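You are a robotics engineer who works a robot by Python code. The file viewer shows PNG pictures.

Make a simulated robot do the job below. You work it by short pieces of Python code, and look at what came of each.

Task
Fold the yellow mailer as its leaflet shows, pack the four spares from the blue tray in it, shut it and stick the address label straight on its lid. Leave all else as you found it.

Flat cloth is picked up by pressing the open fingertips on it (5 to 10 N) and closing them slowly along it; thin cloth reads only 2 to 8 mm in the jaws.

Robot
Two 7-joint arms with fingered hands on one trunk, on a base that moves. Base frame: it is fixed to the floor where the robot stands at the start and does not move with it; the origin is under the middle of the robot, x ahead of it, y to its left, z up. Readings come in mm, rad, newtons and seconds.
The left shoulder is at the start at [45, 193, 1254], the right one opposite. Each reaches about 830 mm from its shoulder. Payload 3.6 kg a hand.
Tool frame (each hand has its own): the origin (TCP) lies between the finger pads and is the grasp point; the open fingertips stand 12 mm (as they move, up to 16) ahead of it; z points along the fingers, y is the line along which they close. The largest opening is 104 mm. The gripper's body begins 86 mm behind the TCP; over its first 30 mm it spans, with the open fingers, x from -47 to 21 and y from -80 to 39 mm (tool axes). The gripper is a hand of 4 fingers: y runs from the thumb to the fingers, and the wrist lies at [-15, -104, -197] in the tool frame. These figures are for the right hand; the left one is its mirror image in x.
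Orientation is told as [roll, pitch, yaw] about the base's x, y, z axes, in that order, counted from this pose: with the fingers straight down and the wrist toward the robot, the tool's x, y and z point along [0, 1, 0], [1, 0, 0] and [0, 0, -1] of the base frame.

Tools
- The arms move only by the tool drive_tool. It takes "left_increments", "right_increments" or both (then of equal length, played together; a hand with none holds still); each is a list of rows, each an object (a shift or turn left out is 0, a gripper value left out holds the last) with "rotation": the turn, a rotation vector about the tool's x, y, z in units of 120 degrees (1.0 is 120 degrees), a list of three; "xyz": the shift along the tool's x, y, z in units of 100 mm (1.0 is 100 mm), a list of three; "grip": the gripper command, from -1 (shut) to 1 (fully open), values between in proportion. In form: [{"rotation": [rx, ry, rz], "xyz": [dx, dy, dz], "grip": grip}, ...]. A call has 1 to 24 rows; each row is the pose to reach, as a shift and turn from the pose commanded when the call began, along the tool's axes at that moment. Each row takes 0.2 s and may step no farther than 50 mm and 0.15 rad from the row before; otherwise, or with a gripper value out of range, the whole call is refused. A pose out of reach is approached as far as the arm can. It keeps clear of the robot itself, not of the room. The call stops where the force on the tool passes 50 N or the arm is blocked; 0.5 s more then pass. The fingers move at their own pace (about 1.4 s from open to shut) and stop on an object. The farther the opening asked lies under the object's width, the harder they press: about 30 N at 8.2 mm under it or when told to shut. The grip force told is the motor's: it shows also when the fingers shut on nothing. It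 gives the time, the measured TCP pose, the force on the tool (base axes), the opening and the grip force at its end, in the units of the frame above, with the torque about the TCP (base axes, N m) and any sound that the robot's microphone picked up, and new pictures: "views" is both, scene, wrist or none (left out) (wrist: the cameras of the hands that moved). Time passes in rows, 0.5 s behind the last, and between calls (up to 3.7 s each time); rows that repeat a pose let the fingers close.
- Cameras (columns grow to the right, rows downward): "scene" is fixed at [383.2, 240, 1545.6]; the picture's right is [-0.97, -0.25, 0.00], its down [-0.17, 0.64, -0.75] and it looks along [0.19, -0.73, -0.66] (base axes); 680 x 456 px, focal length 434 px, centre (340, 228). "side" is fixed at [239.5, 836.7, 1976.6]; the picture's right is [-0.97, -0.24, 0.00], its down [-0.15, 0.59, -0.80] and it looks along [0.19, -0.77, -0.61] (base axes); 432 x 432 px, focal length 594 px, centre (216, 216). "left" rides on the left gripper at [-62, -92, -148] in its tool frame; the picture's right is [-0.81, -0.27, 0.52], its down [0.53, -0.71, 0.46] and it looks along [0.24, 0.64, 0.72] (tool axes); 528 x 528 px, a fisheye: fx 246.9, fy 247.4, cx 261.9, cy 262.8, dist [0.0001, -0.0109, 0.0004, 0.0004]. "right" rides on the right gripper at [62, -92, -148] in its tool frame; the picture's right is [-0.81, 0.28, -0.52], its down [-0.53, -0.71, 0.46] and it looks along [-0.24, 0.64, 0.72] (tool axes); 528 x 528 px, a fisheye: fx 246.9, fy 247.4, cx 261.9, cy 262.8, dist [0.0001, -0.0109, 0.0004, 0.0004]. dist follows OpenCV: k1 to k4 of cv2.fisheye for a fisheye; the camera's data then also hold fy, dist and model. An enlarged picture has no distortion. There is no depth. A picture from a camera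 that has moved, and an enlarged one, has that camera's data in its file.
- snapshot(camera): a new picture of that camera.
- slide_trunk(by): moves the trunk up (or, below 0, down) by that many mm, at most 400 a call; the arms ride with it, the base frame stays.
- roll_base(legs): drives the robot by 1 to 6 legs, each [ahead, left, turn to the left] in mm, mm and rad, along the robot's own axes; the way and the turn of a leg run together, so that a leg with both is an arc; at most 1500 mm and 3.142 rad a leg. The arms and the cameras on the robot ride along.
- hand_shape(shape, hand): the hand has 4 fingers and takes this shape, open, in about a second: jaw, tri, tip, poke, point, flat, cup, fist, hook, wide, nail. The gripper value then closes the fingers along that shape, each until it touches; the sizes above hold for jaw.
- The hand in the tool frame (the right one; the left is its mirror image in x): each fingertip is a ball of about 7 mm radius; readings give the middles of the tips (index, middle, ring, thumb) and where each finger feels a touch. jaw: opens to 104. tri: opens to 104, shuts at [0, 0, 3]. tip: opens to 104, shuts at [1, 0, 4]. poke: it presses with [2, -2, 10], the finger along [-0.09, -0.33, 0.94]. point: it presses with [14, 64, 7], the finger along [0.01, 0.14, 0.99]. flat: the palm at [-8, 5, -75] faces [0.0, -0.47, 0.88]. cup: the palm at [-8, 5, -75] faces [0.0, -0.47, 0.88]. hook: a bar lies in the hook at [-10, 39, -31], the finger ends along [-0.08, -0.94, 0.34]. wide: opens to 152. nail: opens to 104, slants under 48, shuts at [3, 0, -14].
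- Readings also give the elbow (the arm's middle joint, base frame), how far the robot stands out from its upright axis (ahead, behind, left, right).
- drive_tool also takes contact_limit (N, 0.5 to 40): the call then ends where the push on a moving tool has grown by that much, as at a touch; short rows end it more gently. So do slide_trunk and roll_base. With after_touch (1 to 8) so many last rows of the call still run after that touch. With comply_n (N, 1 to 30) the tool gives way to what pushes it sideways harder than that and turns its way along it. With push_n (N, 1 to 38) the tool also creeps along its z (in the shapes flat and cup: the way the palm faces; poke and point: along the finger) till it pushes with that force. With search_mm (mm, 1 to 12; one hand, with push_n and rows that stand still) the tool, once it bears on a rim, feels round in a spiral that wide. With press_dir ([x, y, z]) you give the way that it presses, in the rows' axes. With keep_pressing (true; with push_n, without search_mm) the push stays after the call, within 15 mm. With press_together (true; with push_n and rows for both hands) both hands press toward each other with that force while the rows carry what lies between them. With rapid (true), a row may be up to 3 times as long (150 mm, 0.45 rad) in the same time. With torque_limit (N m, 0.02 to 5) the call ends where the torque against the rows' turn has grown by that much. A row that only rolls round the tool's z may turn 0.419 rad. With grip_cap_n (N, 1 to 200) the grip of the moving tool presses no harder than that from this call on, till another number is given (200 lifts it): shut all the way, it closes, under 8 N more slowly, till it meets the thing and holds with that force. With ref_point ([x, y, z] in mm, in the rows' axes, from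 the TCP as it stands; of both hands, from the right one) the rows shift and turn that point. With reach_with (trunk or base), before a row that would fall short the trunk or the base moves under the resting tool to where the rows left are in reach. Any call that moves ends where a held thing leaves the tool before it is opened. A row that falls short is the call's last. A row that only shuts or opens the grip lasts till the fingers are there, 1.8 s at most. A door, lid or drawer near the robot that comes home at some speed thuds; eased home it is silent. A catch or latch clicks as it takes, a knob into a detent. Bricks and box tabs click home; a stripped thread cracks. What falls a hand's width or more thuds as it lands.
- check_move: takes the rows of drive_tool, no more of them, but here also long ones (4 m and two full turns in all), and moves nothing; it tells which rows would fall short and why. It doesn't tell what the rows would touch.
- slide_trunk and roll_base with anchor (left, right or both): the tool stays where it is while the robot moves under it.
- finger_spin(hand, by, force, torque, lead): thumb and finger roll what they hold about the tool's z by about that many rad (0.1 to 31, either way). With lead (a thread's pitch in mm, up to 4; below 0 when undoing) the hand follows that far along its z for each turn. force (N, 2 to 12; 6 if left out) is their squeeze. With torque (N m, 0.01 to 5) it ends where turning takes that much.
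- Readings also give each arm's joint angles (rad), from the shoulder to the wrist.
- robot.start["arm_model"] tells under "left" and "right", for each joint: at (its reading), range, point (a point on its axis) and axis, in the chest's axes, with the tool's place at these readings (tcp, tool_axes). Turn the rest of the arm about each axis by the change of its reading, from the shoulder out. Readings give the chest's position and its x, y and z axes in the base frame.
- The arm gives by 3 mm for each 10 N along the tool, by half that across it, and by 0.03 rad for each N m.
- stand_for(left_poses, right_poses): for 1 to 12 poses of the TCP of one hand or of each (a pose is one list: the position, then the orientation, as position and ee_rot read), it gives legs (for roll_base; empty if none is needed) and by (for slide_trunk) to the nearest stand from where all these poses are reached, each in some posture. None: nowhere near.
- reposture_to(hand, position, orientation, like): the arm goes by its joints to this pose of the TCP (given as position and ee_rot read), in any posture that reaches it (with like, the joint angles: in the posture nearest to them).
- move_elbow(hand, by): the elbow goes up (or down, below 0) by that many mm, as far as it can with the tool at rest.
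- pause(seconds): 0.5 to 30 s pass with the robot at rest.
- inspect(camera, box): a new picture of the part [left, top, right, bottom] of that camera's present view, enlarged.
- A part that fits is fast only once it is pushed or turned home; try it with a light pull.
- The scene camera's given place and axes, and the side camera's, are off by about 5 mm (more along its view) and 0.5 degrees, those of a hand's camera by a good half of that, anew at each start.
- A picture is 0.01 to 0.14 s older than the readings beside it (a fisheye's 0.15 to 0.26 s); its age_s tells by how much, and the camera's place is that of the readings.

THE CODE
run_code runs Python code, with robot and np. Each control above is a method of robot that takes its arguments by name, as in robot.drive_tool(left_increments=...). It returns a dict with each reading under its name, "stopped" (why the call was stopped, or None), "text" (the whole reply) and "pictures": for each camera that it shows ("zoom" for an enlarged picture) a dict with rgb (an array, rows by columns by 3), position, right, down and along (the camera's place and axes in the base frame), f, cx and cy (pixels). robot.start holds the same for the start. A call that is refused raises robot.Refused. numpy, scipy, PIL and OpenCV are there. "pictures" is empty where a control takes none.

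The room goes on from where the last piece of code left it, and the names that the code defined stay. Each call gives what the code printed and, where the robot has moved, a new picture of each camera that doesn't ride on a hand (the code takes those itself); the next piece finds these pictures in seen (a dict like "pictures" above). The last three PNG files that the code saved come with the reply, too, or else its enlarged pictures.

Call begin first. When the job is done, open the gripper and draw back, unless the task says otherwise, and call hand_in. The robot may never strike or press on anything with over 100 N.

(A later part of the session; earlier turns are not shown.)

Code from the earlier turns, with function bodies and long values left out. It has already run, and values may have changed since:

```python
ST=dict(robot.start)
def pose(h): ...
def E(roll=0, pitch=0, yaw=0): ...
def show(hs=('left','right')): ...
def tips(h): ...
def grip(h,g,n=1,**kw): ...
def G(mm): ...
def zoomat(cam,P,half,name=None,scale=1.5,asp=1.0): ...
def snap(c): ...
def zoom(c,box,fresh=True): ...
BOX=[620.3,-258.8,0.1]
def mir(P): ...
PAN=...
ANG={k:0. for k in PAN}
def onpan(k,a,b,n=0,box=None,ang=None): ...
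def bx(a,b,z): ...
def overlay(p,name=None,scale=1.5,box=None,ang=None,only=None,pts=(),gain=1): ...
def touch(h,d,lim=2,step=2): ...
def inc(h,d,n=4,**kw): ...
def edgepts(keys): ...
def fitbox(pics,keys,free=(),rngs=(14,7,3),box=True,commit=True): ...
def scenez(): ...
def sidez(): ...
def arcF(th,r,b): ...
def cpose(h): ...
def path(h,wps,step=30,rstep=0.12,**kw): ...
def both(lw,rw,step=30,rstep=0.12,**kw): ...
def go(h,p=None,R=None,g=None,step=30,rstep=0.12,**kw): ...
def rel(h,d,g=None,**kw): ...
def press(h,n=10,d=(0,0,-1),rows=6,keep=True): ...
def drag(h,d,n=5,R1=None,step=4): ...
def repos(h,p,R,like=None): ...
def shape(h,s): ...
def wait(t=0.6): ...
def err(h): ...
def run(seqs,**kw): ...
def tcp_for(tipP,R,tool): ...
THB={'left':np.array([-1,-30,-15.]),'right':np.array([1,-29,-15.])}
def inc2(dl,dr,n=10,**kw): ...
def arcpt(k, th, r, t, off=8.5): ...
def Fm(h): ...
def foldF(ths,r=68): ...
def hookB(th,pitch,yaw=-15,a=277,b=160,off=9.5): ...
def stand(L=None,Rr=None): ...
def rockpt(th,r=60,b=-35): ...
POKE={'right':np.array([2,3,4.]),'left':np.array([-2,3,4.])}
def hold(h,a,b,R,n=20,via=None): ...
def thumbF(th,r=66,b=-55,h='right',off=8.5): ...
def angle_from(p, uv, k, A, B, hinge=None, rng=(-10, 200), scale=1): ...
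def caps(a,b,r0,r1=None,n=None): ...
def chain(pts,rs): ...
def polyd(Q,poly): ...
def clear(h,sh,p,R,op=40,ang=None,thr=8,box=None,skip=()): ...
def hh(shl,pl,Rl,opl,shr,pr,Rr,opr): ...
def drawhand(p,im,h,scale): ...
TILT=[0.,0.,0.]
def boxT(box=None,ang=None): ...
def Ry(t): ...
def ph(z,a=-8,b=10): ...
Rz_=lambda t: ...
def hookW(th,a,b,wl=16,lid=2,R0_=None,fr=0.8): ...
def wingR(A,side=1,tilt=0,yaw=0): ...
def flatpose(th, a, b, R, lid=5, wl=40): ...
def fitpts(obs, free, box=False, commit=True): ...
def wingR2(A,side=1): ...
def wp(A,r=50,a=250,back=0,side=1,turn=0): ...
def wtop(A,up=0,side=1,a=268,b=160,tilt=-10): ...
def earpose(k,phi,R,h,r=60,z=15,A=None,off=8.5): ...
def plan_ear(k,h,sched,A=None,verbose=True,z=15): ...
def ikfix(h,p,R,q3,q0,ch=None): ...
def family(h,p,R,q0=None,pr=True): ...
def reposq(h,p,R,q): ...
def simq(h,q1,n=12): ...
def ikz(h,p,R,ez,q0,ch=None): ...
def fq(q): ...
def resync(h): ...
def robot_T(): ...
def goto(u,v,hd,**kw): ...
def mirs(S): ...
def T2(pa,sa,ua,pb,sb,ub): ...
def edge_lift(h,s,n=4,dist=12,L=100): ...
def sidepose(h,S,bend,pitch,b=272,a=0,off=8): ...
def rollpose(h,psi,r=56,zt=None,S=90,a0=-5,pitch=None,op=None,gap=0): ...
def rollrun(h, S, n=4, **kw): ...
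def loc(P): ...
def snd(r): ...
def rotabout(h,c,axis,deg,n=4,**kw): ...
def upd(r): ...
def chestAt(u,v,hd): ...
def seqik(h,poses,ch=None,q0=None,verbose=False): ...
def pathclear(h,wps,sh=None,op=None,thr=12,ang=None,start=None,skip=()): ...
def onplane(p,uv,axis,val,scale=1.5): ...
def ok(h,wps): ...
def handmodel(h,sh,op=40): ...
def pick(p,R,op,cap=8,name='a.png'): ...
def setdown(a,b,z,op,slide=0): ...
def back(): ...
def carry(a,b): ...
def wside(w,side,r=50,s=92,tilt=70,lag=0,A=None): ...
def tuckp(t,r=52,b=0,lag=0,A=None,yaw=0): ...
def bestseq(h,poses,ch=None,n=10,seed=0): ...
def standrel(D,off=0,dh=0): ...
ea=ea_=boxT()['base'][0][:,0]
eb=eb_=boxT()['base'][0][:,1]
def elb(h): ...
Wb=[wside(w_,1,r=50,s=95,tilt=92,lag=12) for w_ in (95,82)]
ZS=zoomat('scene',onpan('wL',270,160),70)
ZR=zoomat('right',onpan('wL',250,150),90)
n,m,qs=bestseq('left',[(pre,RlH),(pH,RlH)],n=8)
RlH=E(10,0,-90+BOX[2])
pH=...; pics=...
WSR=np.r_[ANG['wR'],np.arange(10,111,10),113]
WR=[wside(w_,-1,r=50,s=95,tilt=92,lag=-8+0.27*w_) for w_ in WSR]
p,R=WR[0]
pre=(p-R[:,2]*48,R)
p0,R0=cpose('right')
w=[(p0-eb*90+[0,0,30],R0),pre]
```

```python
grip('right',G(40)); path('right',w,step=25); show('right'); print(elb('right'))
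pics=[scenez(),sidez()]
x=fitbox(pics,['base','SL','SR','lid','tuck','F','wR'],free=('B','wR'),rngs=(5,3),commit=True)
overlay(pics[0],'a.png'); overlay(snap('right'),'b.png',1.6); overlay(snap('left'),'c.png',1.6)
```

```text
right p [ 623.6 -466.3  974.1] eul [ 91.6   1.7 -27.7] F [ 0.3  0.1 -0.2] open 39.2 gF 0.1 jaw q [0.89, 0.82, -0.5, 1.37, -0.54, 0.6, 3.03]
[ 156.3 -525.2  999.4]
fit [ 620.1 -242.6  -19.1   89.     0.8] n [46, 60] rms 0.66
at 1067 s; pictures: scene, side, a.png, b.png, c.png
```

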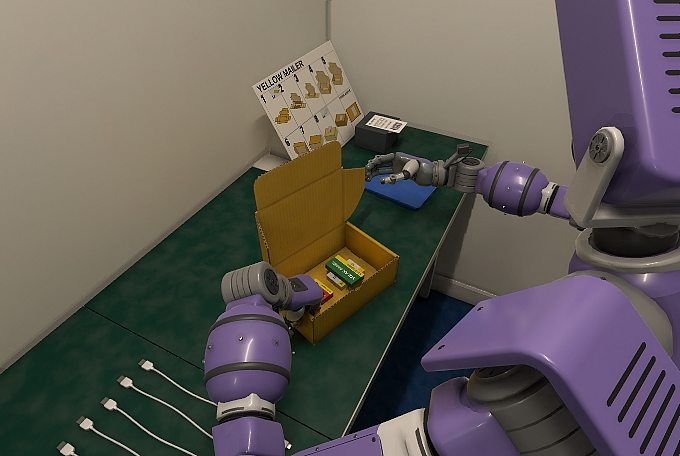

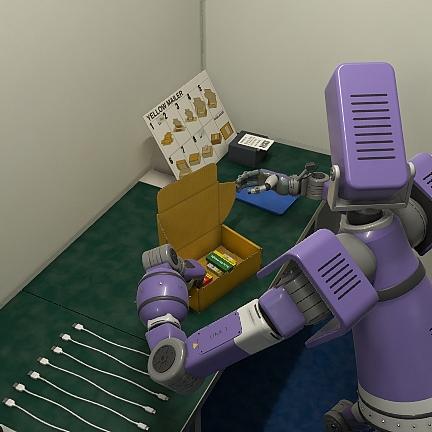

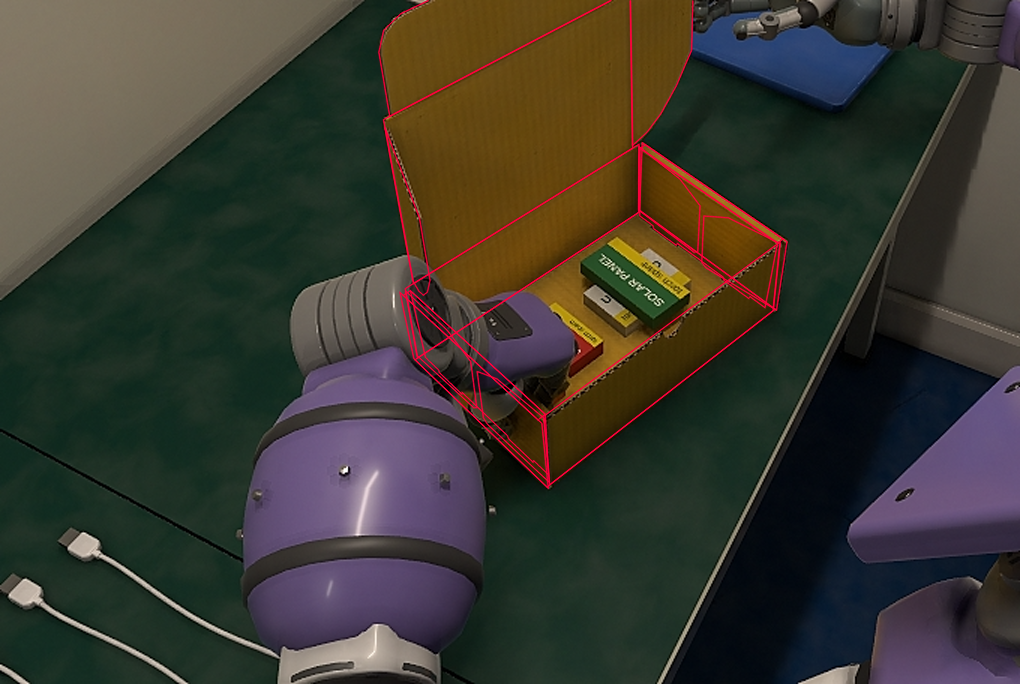

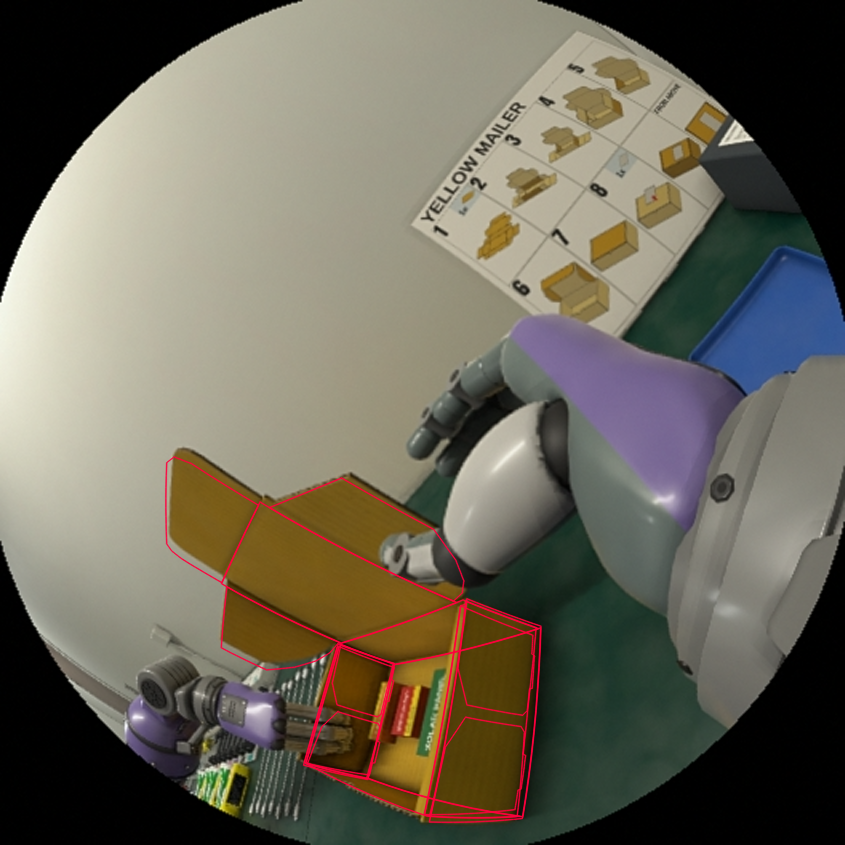

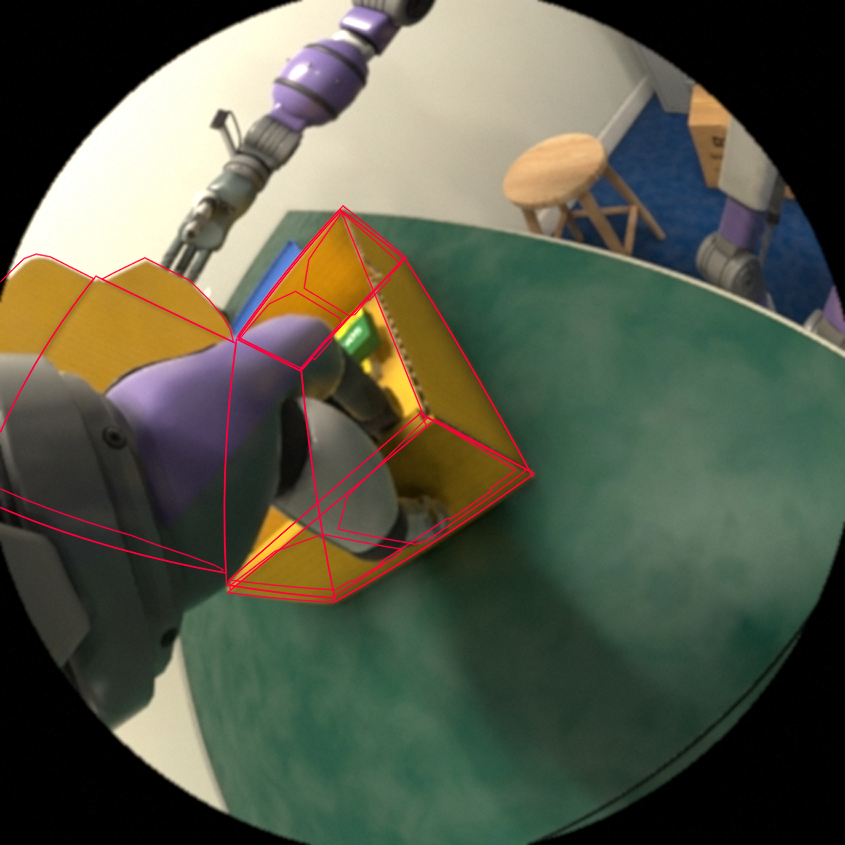

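```python
zoomat('scene',bx(0,-115,25),75,'a.png',scale=1.5)
zoomat('side',bx(0,-115,25),75,'b.png',scale=1.8)
zoomat('right',bx(-70,-118,70),25,'c.png',scale=1.3)
```

```text
at 1067 s; pictures: a.png, b.png, c.png
```

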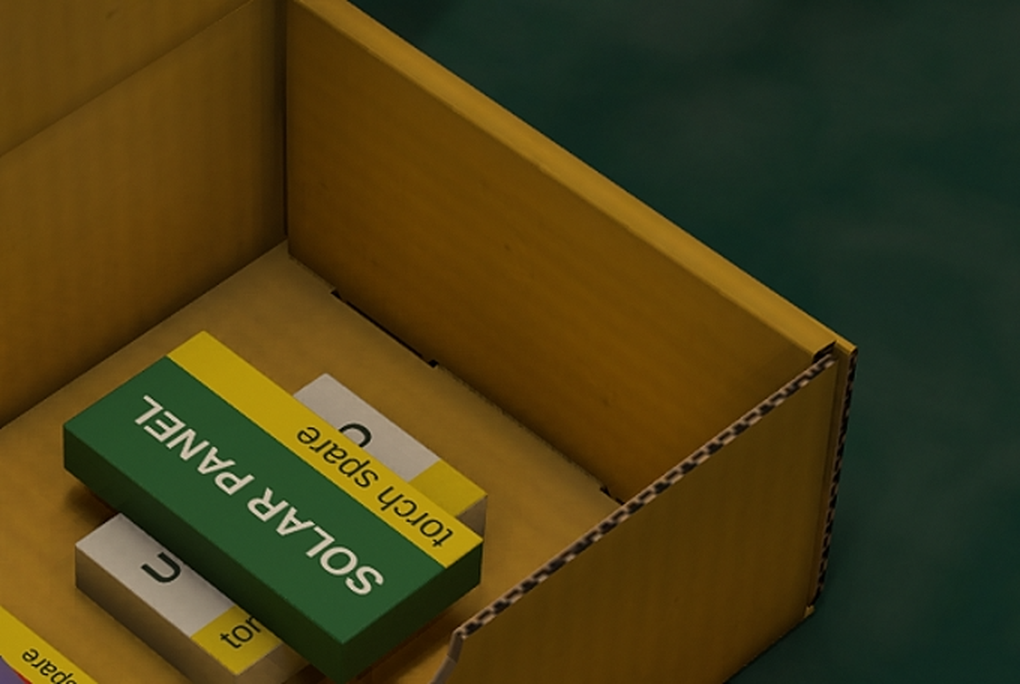

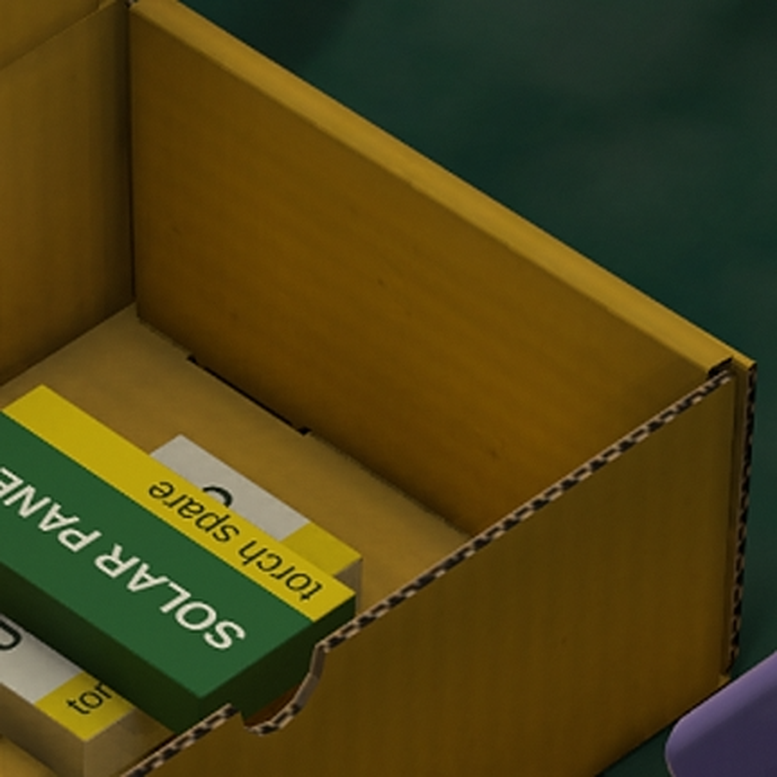

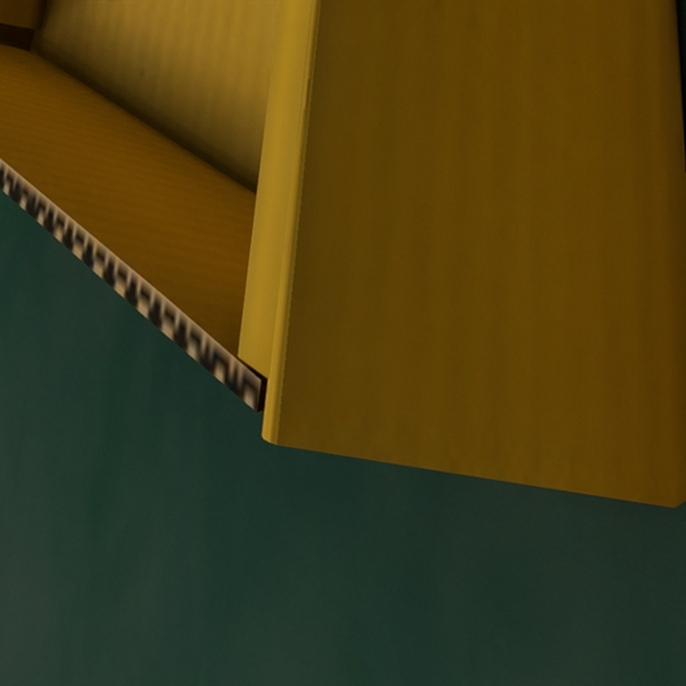

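```python
WSR=np.r_[ANG['wR'],np.arange(10,111,10),114]
WR=[wside(w_,-1,r=50,s=95,tilt=92,lag=-8+0.27*w_) for w_ in WSR]
if ok('right',WR):
    go('right',*WR[0],step=12,contact_limit=3); grip('right',-1,n=2,grip_cap_n=14); show('right'); print(ST['right_touch'])
    for i,j in ((1,4),(4,7)):
        r=path('right',WR[i:j],step=5,rstep=0.06,contact_limit=14); show(); print(ST['right_touch'],elb('right'))
        if r['stopped']: break
    ANG['wR']=60
    overlay(scenez(),'a.png')
```

```text
right p [ 645.4 -422.6  976.1] eul [ 91.4   2.2 -27.8] F [0.9 0.4 0.1] open 1.3 gF 14.2 jaw q [0.99, 0.83, -0.72, 1.43, -0.37, 0.44, 2.92]
[[5.9, -0.2, 3.5], [-10.8, 0.2, 1.8], [-27.6, 1.4, 0.0], [-0.5, -2.8, 2.6]]
left p [ 621.4 -118.2  840.2] eul [  10.3    0.1 -109.2] F [-0.4  2.9  7.7] open 5.0 gF 15.5 jaw q [1.07, 0.73, -0.73, 1.74, 1.36, -1.22, -1.01]
right p [ 623.4 -412.8  978.4] eul [ 90.9   1.6 -49.2] F [-0.4 -6.3  2. ] open 0.7 gF 13.8 jaw q [0.62, 0.74, -0.43, 1.85, -0.18, -0.13, 2.52]
[[5.2, 0.0, 4.7], [-10.5, 1.7, 3.6], [-28.1, 1.8, 0.7], [-0.2, -2.9, 3.2]] [ 118.2 -492.7  963.5]
left p [ 621.7 -117.6  840.1] eul [  10.2    0.1 -109. ] F [-0.8  2.3  7.7] open 4.9 gF 15.1 jaw q [1.07, 0.73, -0.73, 1.74, 1.36, -1.22, -1.01]
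right p [ 612.7 -388.1  979.3] eul [ 90.2   1.2 -71.1] F [-1.7 -2.6  1.8] open 0.4 gF 13.8 jaw q [0.43, 0.33, -0.3, 2.05, -0.59, -0.55, 2.43]
[[8.5, -0.8, 3.5], [-12.1, 0.4, 3.7], [-27.6, -0.2, 0.2], [1.1, -4.1, 2.0]] [ 113.7 -374.7  892.8]
at 1076 s; pictures: scene, side, a.png
```

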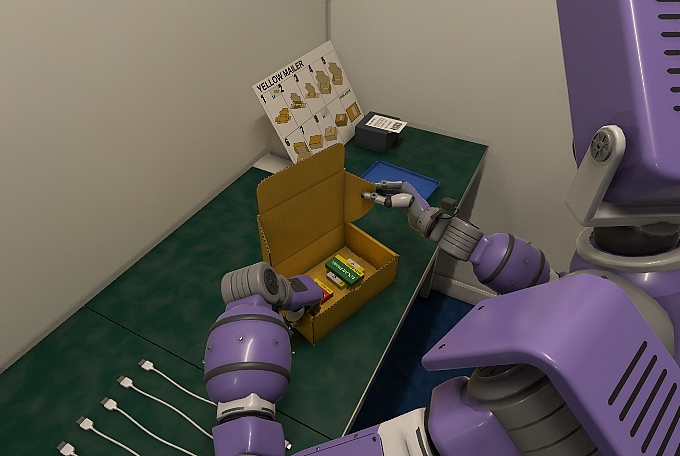

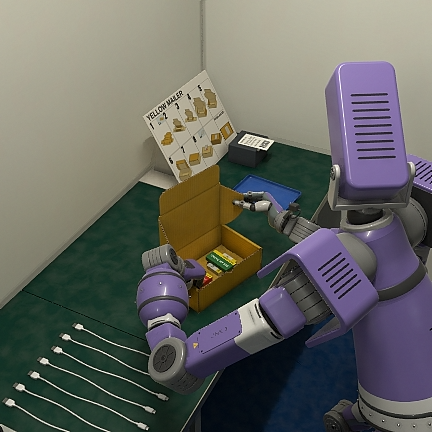

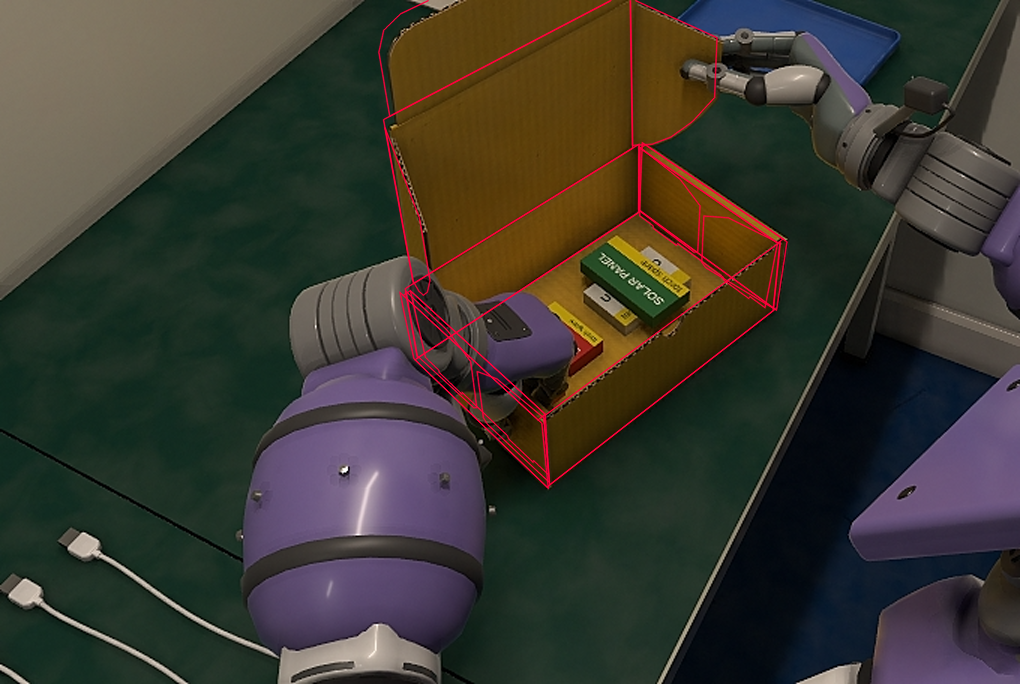

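```python
if ok('right',WR[7:]):
    r=path('right',WR[7:],step=5,rstep=0.06,contact_limit=14); wait(1); show(); print(ST['right_touch'],elb('right'))
    ANG['wR']=114; overlay(scenez(),'a.png')
    Wb=[wside(w_,-1,r=50,s=95,tilt=92,lag=14) for w_ in (98,84)]
    path('right',Wb,step=5,rstep=0.06)
    grip('right',G(46),n=2); wait(1.5); show()
    ANG['wR']=76
    ZS=scenez(); overlay(ZS,'b.png')
```

```text
left p [ 621.8 -117.4  838.7] eul [  10.4    0.1 -109.1] F [0.4 3.  7.3] open 4.8 gF 15.0 jaw q [1.07, 0.73, -0.73, 1.75, 1.36, -1.22, -1.01]
right p [ 624.  -344.5  979.6] eul [  90.    -0.1 -110.5] F [-1.4 -4.6  1.5] open 0.6 gF 14.5 jaw q [0.65, -0.06, -0.65, 1.73, -1.42, -1.37, 2.78]
[[3.9, -0.6, 4.9], [-10.0, 0.0, 4.6], [-26.8, -1.2, 1.0], [-0.8, -4.0, 1.8]] [ 211.7 -271.9  892.1]
left p [ 622.2 -117.6  838.6] eul [  10.4    0.  -109.1] F [-0.2  0.9  6. ] open 5.5 gF 15.4 jaw q [1.07, 0.73, -0.73, 1.74, 1.36, -1.22, -1.01]
right p [ 612.8 -365.8  979. ] eul [ 90.    0.5 -89.2] F [-1.1  0.4  0.4] open 45.7 gF 0.1 jaw q [0.55, 0.26, -0.6, 2.01, -1.06, -1.04, 2.73]
at 1086 s; pictures: scene, side, a.png, b.png
```

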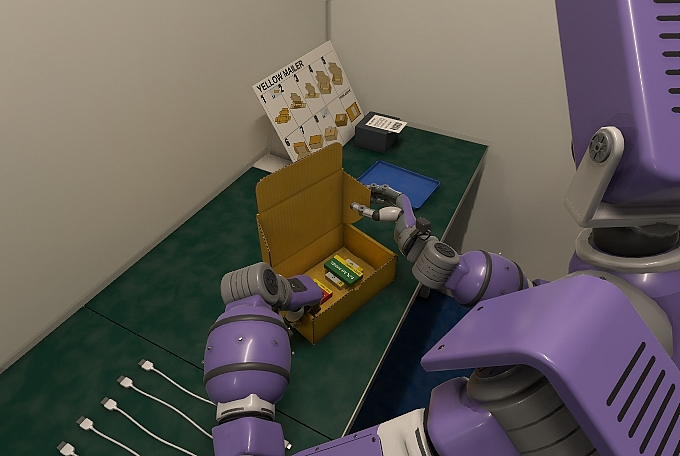

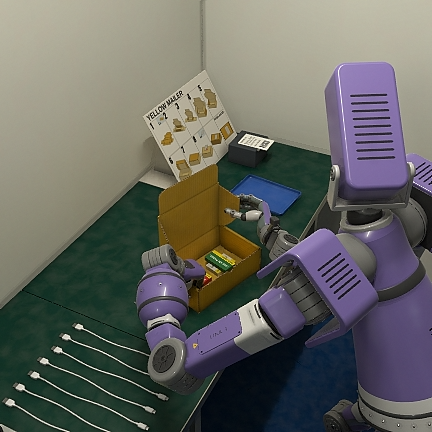

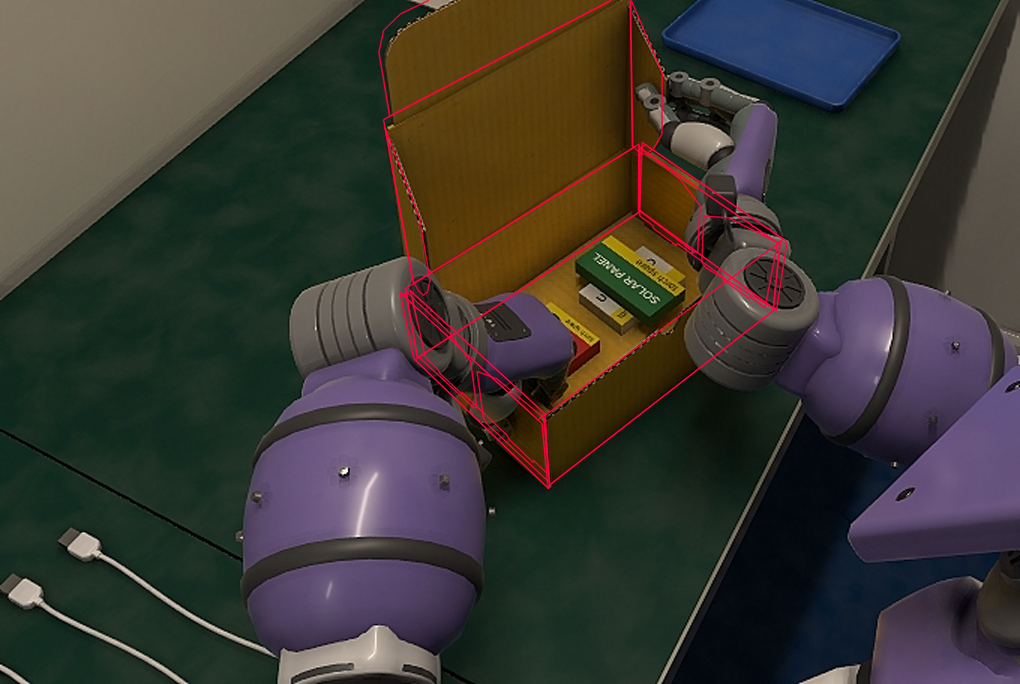

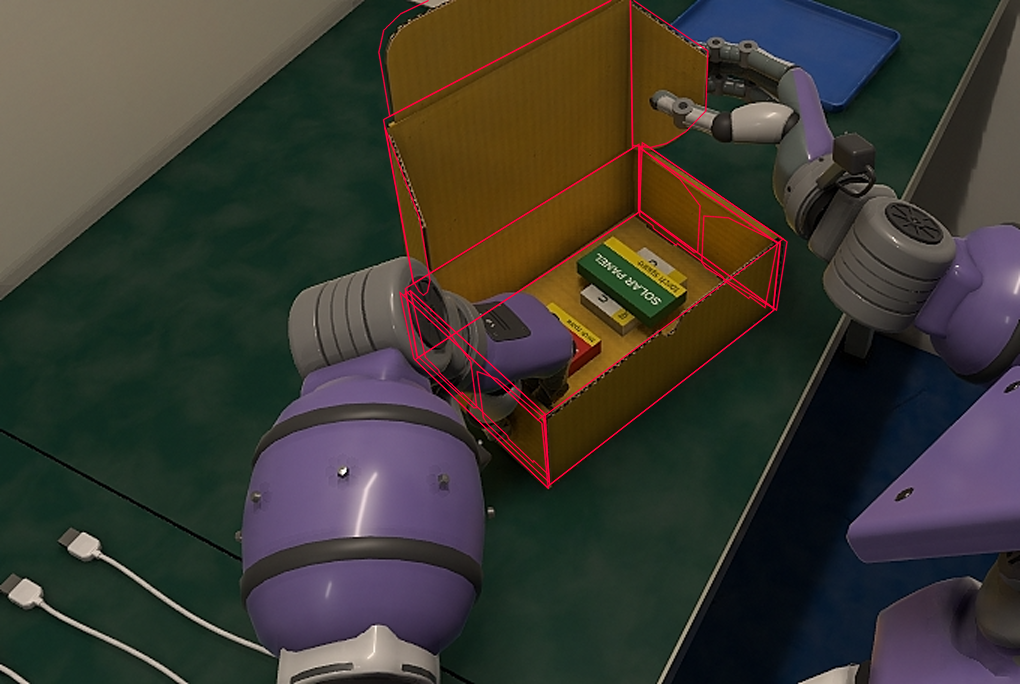

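```python
p,R=cpose('right'); w=[(p-R[:,2]*50,R),(p-R[:,2]*60-eb*70+[0,0,10],R),(bx(-70,-190,165),E(45,0,-8))]
if ok('right',w): print(pathclear('right',w)); path('right',w,step=20)
shape('right','fist'); print(ST['right_fingertips'])
pics=[scenez(),sidez()]
x=fitbox(pics,['base','SL','SR','lid','tuck','F','wR','wL'],free=('lid','wR','wL'),rngs=(7,5,3),commit=True)
Rr=E(-16,0,90+BOX[2]); pr=tcp_for(bx(-55,-117.5,80.5),Rr,[20,10,-13.5])
w=[(pr-eb*40+[0,0,55],Rr),(pr+[0,0,40],Rr),(pr+[0,0,8],Rr)]
print(pathclear('right',w+[(pr,Rr)]),hh('jaw',*pose('left'),8,'fist',pr,Rr,0))
if ok('right',w+[(pr-[0,0,10],Rr)]):
    path('right',w,step=25); show('right'); print(loc(tips('right')[3]))
    zoomat('scene',bx(-40,-117,70),70,'a.png',scale=1.3); zoomat('left',bx(-50,-117,70),60,'b.png',scale=1.3)
```

```text
{}
[[6.5, -4.1, -57.0], [-9.2, -8.5, -52.6], [-25.5, -9.6, -59.7], [21.1, 20.9, -20.1]]
fit [ 621.7 -241.9  -18.2    1.5   76.3   70.7] n [66, 70] rms 0.71
{'thumb-eFR': 4, 'thumb-SR': 0, 'thumb-TR': 0, 'thumb-IR': 0} 158
right p [ 552.9 -353.1  885.9] eul [-16.    0.   72.1] F [0.3 0.4 0. ] open 0.0 gF 0.1 fist q [1.65, 0.96, -1.45, 1.84, 1.62, -0.81, -0.93]
[ -55.6 -109.5   97.4]
at 1097 s; pictures: scene, side, a.png, b.png
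```

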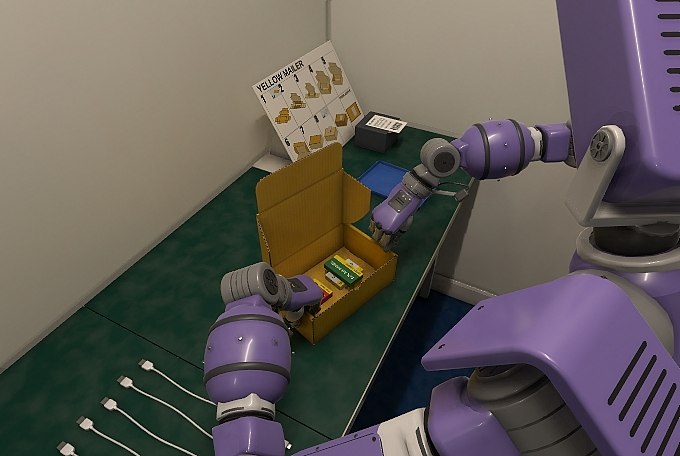

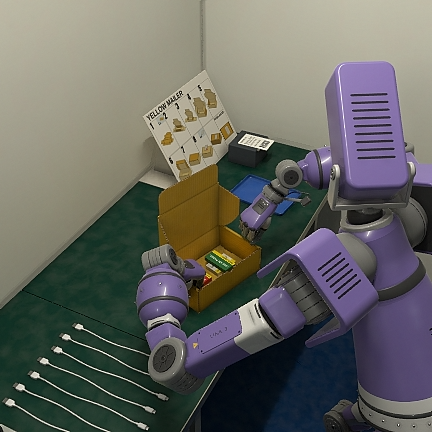

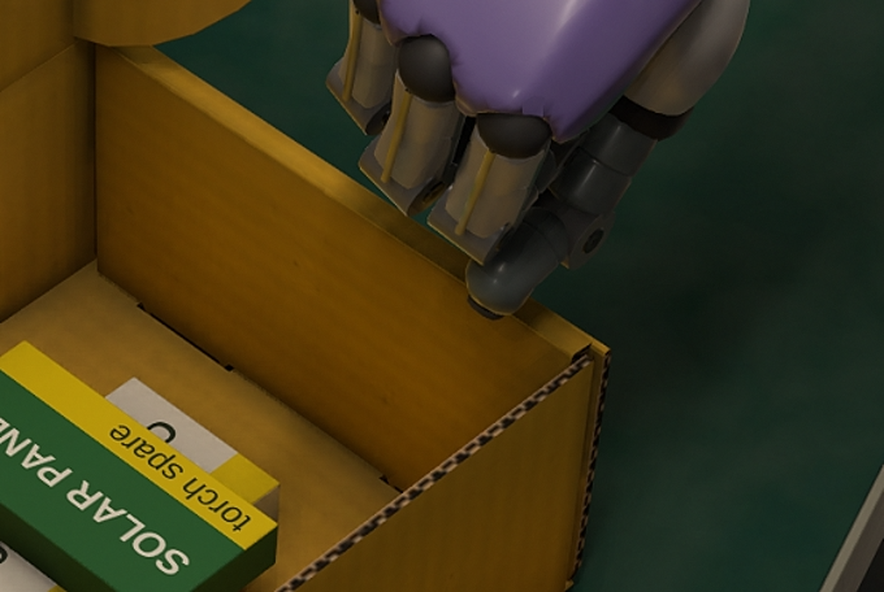

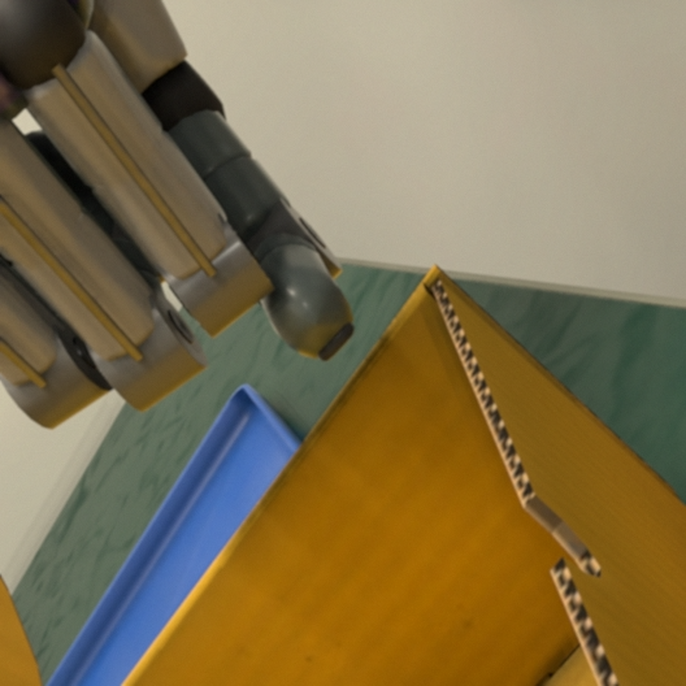

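```python
import inspect as _i, linecache
print(PAN); print(ANG,BOX,TILT,POKE,THB)
show()
s1=scenez(); s2=sidez()
```

```text
{'base': (None, None, [(-79, -123), (-79, 123), (79, 123), (79, -123)]), 'F': ('base', ((-79, 0), (0, 1)), [(-79, -120.5), (-157.5, -120.5), (-157.5, 120.5), (-79, 120.5)]), 'B': ('base', ((79, 0), (0, -1)), [(79, -120.5), (158, -120.5), (158, 120.5), (79, 120.5)]), 'lid': ('B', ((158, 0), (0, -1)), [(158, -113), (313, -113), (313, 113), (158, 113)]), 'tuck': ('lid', ((313, 0), (0, -1)), [(313, -108), (365, -108), (379, -102), (385, -88), (385, 88), (379, 102), (365, 108), (313, 108)]), 'eBL': ('B', ((0, 120.5), (1, 0)), [(82, 120.5), (82, 191), (86, 195.3), (139, 195.3), (152, 171), (155.5, 120.5)]), 'eFL': ('F', ((0, 120.5), (1, 0)), [(-82, 120.5), (-82, 191), (-86, 195.3), (-139, 195.3), (-152, 171), (-155.5, 120.5)]), 'SL': ('base', ((0, 123), (1, 0)), [(-80.5, 123), (-80.5, 201.5), (80.5, 201.5), (80.5, 123)]), 'TL': ('SL', ((0, 201.5), (1, 0)), [(-76.5, 201.5), (-76.5, 208), (76.5, 208), (76.5, 201.5)]), 'IL': ('TL', ((0, 208), (1, 0)), [(-76.5, 208), (-73.5, 284.3), (-57, 284.3), (-56, 287.3), (-28, 287.3), (-27, 284.3), (27, 284.3), (28, 287.3), (56, 287.3), (57, 284.3), (73.5, 284.3), (76.5, 208)]), 'wL': ('lid', ((0, 113), (1, 0)), [(161, 113), (166, 130), (177, 146), (197, 164), (225, 181.5), (282, 181.5), (306, 113)]), 'eBR': ('B', ((0, -120.5), (-1, 0)), [(82, -120.5), (82, -191), (86, -195.3), (139, -195.3), (152, -171), (155.5, -120.5)]), 'eFR': ('F', ((0, -120.5), (-1, 0)), [(-82, -120.5), (-82, -191), (-86, -195.3), (-139, -195.3), (-152, -171), (-155.5, -120.5)]), 'SR': ('base', ((0, -123), (-1, 0)), [(-80.5, -123), (-80.5, -201.5), (80.5, -201.5), (80.5, -123)]), 'TR': ('SR', ((0, -201.5), (-1, 0)), [(-76.5, -201.5), (-76.5, -208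), (76.5, -208), (76.5, -201.5)]), 'IR': ('TR', ((0, -208), (-1, 0)), [(-76.5, -208), (-73.5, -284.3), (-57, -284.3), (-56, -287.3), (-28, -287.3), (-27, -284.3), (27, -284.3), (28, -287.3), (56, -287.3), (57, -284.3), (73.5, -284.3), (76.5, -208)]), 'wR': ('lid', ((0, -113), (-1, 0)), [(161, -113), (166, -130), (177, -146), (197, -164), (225, -181.5), (282, -181.5), (306, -113)])}
{'base': 0.0, 'F': np.float64(91.46631271744883), 'B': np.float64(88.95724601534987), 'lid': np.float64(1.4615013899393834), 'tuck': np.float64(0.7723572590761294), 'eBL': 90.56650525040523, 'eFL': 90, 'SL': np.float64(88.3226652515624), 'TL': 90, 'IL': 90, 'wL': np.float64(70.65869877512282), 'eBR': 92, 'eFR': 95, 'SR': np.float64(88.9610866998679), 'TR': 90, 'IR': 90, 'wR': np.float64(76.26031827696032), 'phi': 0, 'dz': 0, 'rho': 0} [np.float64(621.7492273392377), np.float64(-241.9217938558626), np.float64(-18.22450654921451)] [130, 16.3, 0] {'right': array([2.6, 0.1, 3.2]), 'left': array([-1.5,  0.6,  3.5])} {'left': array([ -0.9, -31.2, -15.4]), 'right': array([  1.3, -31.6, -14.9])}
left p [ 622.2 -117.7  838.3] eul [  10.4    0.  -109.1] F [0.  0.  6.4] open 4.9 gF 14.5 jaw q [1.07, 0.73, -0.73, 1.74, 1.36, -1.22, -1.01]
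right p [ 552.9 -353.1  885.9] eul [-16.    0.   72.1] F [0.3 0.4 0. ] open 0.0 gF 0.1 fist q [1.65, 0.96, -1.45, 1.84, 1.62, -0.81, -0.93]
at 1097 s; pictures: 1477_zoom.png, 1478_zoom.png
```

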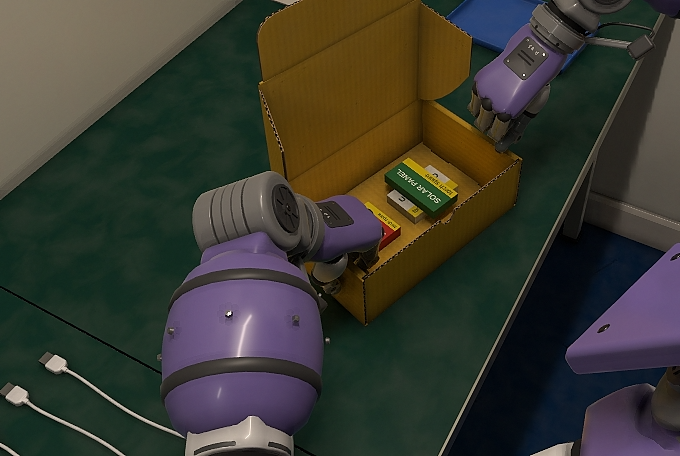

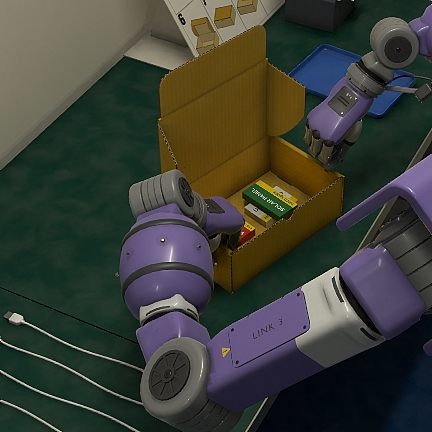

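```python
ks=sorted([k for k in linecache.cache if str(k).startswith('code')],key=lambda s:int(''.join(c for c in s if c.isdigit()) or 0))
print(ks[-8:])
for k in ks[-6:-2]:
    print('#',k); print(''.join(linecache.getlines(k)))
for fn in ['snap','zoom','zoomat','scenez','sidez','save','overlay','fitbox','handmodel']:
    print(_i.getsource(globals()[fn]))
z=zoomat('scene',bx(0,-115,20),40,'a.png',1)
```

```text
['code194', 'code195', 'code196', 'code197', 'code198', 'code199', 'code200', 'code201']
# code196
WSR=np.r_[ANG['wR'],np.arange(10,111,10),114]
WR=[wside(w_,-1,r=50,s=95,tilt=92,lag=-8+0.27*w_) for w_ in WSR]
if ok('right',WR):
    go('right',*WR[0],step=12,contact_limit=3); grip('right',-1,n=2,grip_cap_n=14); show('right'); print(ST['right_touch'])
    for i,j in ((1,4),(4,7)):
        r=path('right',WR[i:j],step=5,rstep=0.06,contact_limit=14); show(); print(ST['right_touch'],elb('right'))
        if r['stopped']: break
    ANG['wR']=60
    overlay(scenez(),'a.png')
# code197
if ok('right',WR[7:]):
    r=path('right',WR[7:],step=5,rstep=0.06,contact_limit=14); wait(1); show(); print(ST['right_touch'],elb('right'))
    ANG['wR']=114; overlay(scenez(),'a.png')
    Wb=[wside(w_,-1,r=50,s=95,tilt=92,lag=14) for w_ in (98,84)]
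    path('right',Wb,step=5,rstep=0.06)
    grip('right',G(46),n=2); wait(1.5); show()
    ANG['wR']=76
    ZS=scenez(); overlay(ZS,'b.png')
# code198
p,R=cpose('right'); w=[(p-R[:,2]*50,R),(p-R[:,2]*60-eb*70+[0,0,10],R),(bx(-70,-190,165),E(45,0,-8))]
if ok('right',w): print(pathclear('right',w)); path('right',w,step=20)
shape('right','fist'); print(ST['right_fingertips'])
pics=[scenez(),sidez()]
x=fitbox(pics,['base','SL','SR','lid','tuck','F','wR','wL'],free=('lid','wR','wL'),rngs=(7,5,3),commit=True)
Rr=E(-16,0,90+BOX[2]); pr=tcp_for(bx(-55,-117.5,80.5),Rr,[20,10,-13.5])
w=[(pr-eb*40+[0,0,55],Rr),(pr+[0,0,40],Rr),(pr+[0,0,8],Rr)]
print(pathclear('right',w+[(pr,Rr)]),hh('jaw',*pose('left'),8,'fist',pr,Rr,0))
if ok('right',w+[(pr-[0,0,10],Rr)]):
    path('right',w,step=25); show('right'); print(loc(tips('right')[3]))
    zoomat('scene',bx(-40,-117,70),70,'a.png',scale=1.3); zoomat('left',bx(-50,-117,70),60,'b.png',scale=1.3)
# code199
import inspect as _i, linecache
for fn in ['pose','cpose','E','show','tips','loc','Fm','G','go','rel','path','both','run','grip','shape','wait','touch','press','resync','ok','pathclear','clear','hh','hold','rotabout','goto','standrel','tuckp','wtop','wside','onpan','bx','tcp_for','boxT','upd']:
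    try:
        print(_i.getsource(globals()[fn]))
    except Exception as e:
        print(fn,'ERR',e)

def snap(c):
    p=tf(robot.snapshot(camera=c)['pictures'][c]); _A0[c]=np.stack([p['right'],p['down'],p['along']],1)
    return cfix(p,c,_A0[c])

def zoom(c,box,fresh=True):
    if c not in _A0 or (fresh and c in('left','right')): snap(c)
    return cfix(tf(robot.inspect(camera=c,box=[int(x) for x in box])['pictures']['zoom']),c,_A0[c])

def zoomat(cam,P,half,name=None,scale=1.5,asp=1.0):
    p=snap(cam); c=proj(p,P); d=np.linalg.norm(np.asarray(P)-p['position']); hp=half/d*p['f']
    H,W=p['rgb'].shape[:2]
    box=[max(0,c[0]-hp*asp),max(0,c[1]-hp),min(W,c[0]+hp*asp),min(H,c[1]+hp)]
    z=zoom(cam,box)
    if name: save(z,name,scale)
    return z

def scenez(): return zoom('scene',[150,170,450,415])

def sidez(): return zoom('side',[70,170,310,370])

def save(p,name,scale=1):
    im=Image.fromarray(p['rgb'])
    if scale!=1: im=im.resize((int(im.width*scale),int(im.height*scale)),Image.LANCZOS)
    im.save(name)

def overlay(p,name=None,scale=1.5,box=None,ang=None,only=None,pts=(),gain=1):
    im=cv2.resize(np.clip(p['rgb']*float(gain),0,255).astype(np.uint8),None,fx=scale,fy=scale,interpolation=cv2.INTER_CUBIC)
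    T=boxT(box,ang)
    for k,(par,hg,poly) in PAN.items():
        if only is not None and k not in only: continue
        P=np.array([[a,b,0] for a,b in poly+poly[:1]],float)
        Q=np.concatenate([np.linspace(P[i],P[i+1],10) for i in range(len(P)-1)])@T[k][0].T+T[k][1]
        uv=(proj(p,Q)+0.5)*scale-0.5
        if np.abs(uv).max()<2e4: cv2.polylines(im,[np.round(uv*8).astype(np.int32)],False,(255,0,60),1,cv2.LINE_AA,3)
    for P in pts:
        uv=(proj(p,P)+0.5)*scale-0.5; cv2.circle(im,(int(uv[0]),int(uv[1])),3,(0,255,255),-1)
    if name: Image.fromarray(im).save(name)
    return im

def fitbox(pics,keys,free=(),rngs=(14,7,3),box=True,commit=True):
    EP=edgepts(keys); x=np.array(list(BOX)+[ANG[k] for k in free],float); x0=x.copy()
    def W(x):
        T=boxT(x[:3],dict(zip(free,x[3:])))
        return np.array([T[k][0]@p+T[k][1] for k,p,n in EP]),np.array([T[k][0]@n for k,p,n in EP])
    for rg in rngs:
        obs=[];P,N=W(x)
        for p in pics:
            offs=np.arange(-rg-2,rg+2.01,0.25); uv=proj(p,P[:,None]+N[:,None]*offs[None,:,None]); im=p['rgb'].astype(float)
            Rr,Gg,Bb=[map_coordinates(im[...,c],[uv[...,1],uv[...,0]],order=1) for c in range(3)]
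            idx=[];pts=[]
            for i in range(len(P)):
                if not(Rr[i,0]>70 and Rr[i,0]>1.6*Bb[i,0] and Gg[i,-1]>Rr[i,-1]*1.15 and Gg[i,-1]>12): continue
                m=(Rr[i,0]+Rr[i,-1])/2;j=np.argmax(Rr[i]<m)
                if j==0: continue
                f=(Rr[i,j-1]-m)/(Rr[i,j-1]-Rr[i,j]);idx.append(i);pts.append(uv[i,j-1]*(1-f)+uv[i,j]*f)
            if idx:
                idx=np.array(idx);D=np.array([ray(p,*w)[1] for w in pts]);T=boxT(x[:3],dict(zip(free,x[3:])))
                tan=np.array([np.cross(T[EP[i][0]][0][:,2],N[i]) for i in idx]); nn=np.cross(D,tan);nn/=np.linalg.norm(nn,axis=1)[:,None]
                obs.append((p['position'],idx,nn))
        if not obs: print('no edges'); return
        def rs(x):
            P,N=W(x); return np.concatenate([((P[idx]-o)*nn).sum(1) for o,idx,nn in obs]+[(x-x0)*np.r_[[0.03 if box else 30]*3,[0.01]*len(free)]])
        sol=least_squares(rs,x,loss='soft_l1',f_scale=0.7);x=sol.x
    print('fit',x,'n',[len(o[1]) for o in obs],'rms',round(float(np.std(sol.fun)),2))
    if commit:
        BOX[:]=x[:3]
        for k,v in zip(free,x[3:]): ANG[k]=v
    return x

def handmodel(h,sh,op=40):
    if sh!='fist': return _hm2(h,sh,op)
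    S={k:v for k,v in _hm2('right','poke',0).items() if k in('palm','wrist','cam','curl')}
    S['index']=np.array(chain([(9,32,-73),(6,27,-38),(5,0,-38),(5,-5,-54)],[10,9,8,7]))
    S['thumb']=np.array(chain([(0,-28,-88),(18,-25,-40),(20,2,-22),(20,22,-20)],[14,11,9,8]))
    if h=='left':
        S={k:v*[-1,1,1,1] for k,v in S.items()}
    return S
at 1097 s; pictures: a.png
```

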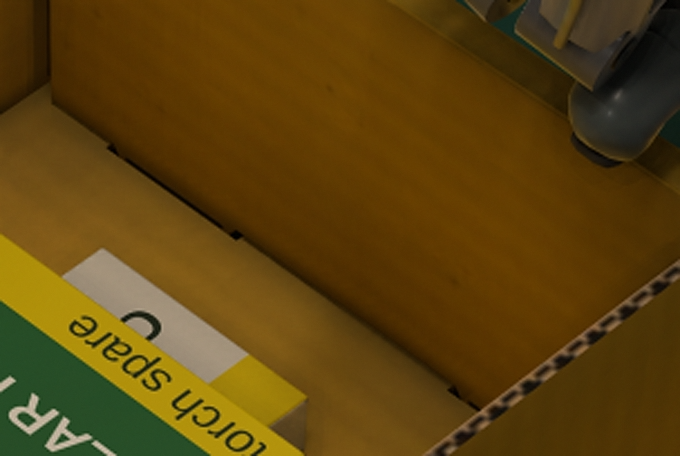

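```python
touch('right',[0,0,-14],lim=3); show('right'); print(loc(tips('right')[3]),ST['right_touch'])
resync('right')
for i in range(4):
    if abs(Fm('right')[2])>19: break
    rel('right',[0,0,-3],step=1.5); wait(0.6); print(Fm('right'),Fm('left'),loc(tips('right')[3]))
wait(3); print(Fm('right'),Fm('left'),loc(tips('right')[3]))
z=zoomat('scene',bx(0,-115,20),40,'a.png',1)
```

```text
STOPPED: stopped in row 7 (right hand): the force on the tool changed by as much as was asked; the commanded pose now l
right p [ 550.5 -353.9  875.6] eul [-15.9  -0.1  72.1] F [-1.   0.2  2.1] open 0.0 gF 0.1 fist q [1.63, 0.95, -1.46, 1.83, 1.62, -0.79, -0.95]
[ -57.5 -111.    87.2] [None, None, None, [21.5, 11.2, -13.4]]
[ 0.7 -0.7  6.5] [-0.8  0.4  6.6] [ -57.7 -107.8   86.3]
[-1.6 -2.2 12. ] [ 0.7 -0.2  6.8] [ -55.7 -109.9   86.4]
[-2.6 -2.  18.1] [0.8 1.  6.7] [ -55.9 -108.2   85.5]
[-4.3 -1.  20.8] [2.4 0.1 6.6] [ -55.9 -108.5   85. ]
[-4.  -0.6 21.6] [ 2.1 -1.1  6.4] [ -56.4 -109.    85. ]
at 1108 s; pictures: scene, side, a.png
```

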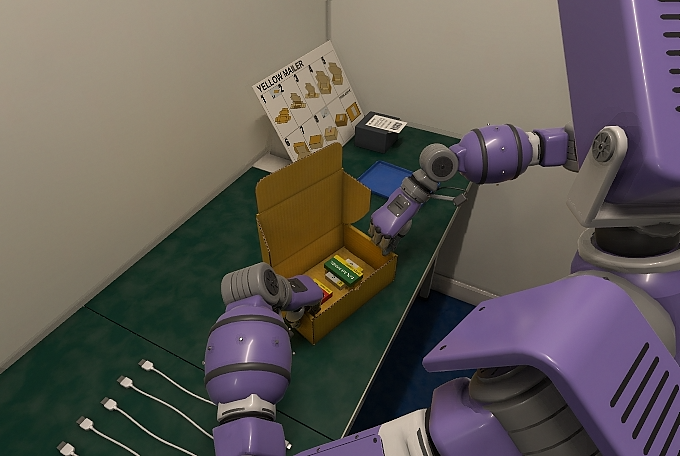

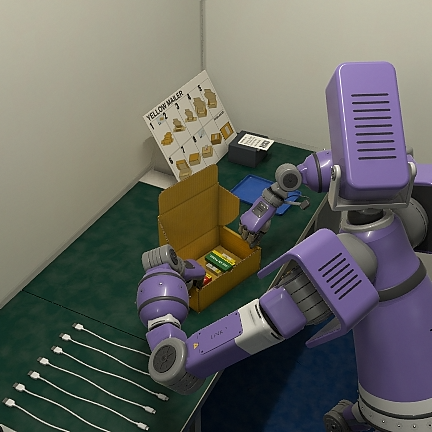

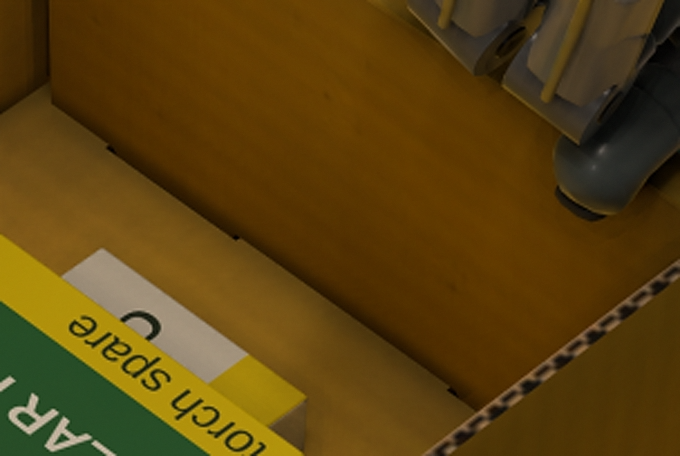

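```python
wait(30); print(Fm('right'))
rel('right',[0,0,14],step=2); rel('right',[0,0,30],step=10); wait(1); show()
z=zoomat('scene',bx(0,-115,20),40,'a.png',1)
```

```text
[-3.  0. 20.]
left p [ 622.4 -116.5  839.4] eul [  10.3    0.2 -109. ] F [-1.2  0.8  7.4] open 4.2 gF 15.0 jaw q [1.07, 0.73, -0.73, 1.74, 1.36, -1.22, -1.01]
right p [ 553.3 -353.9  907.8] eul [-16.   -0.1  72.1] F [ 0.5 -0.3  0. ] open 0.0 gF 0.1 fist q [1.67, 0.96, -1.41, 1.86, 1.63, -0.86, -0.91]
at 1143 s; pictures: scene, side, a.png
```

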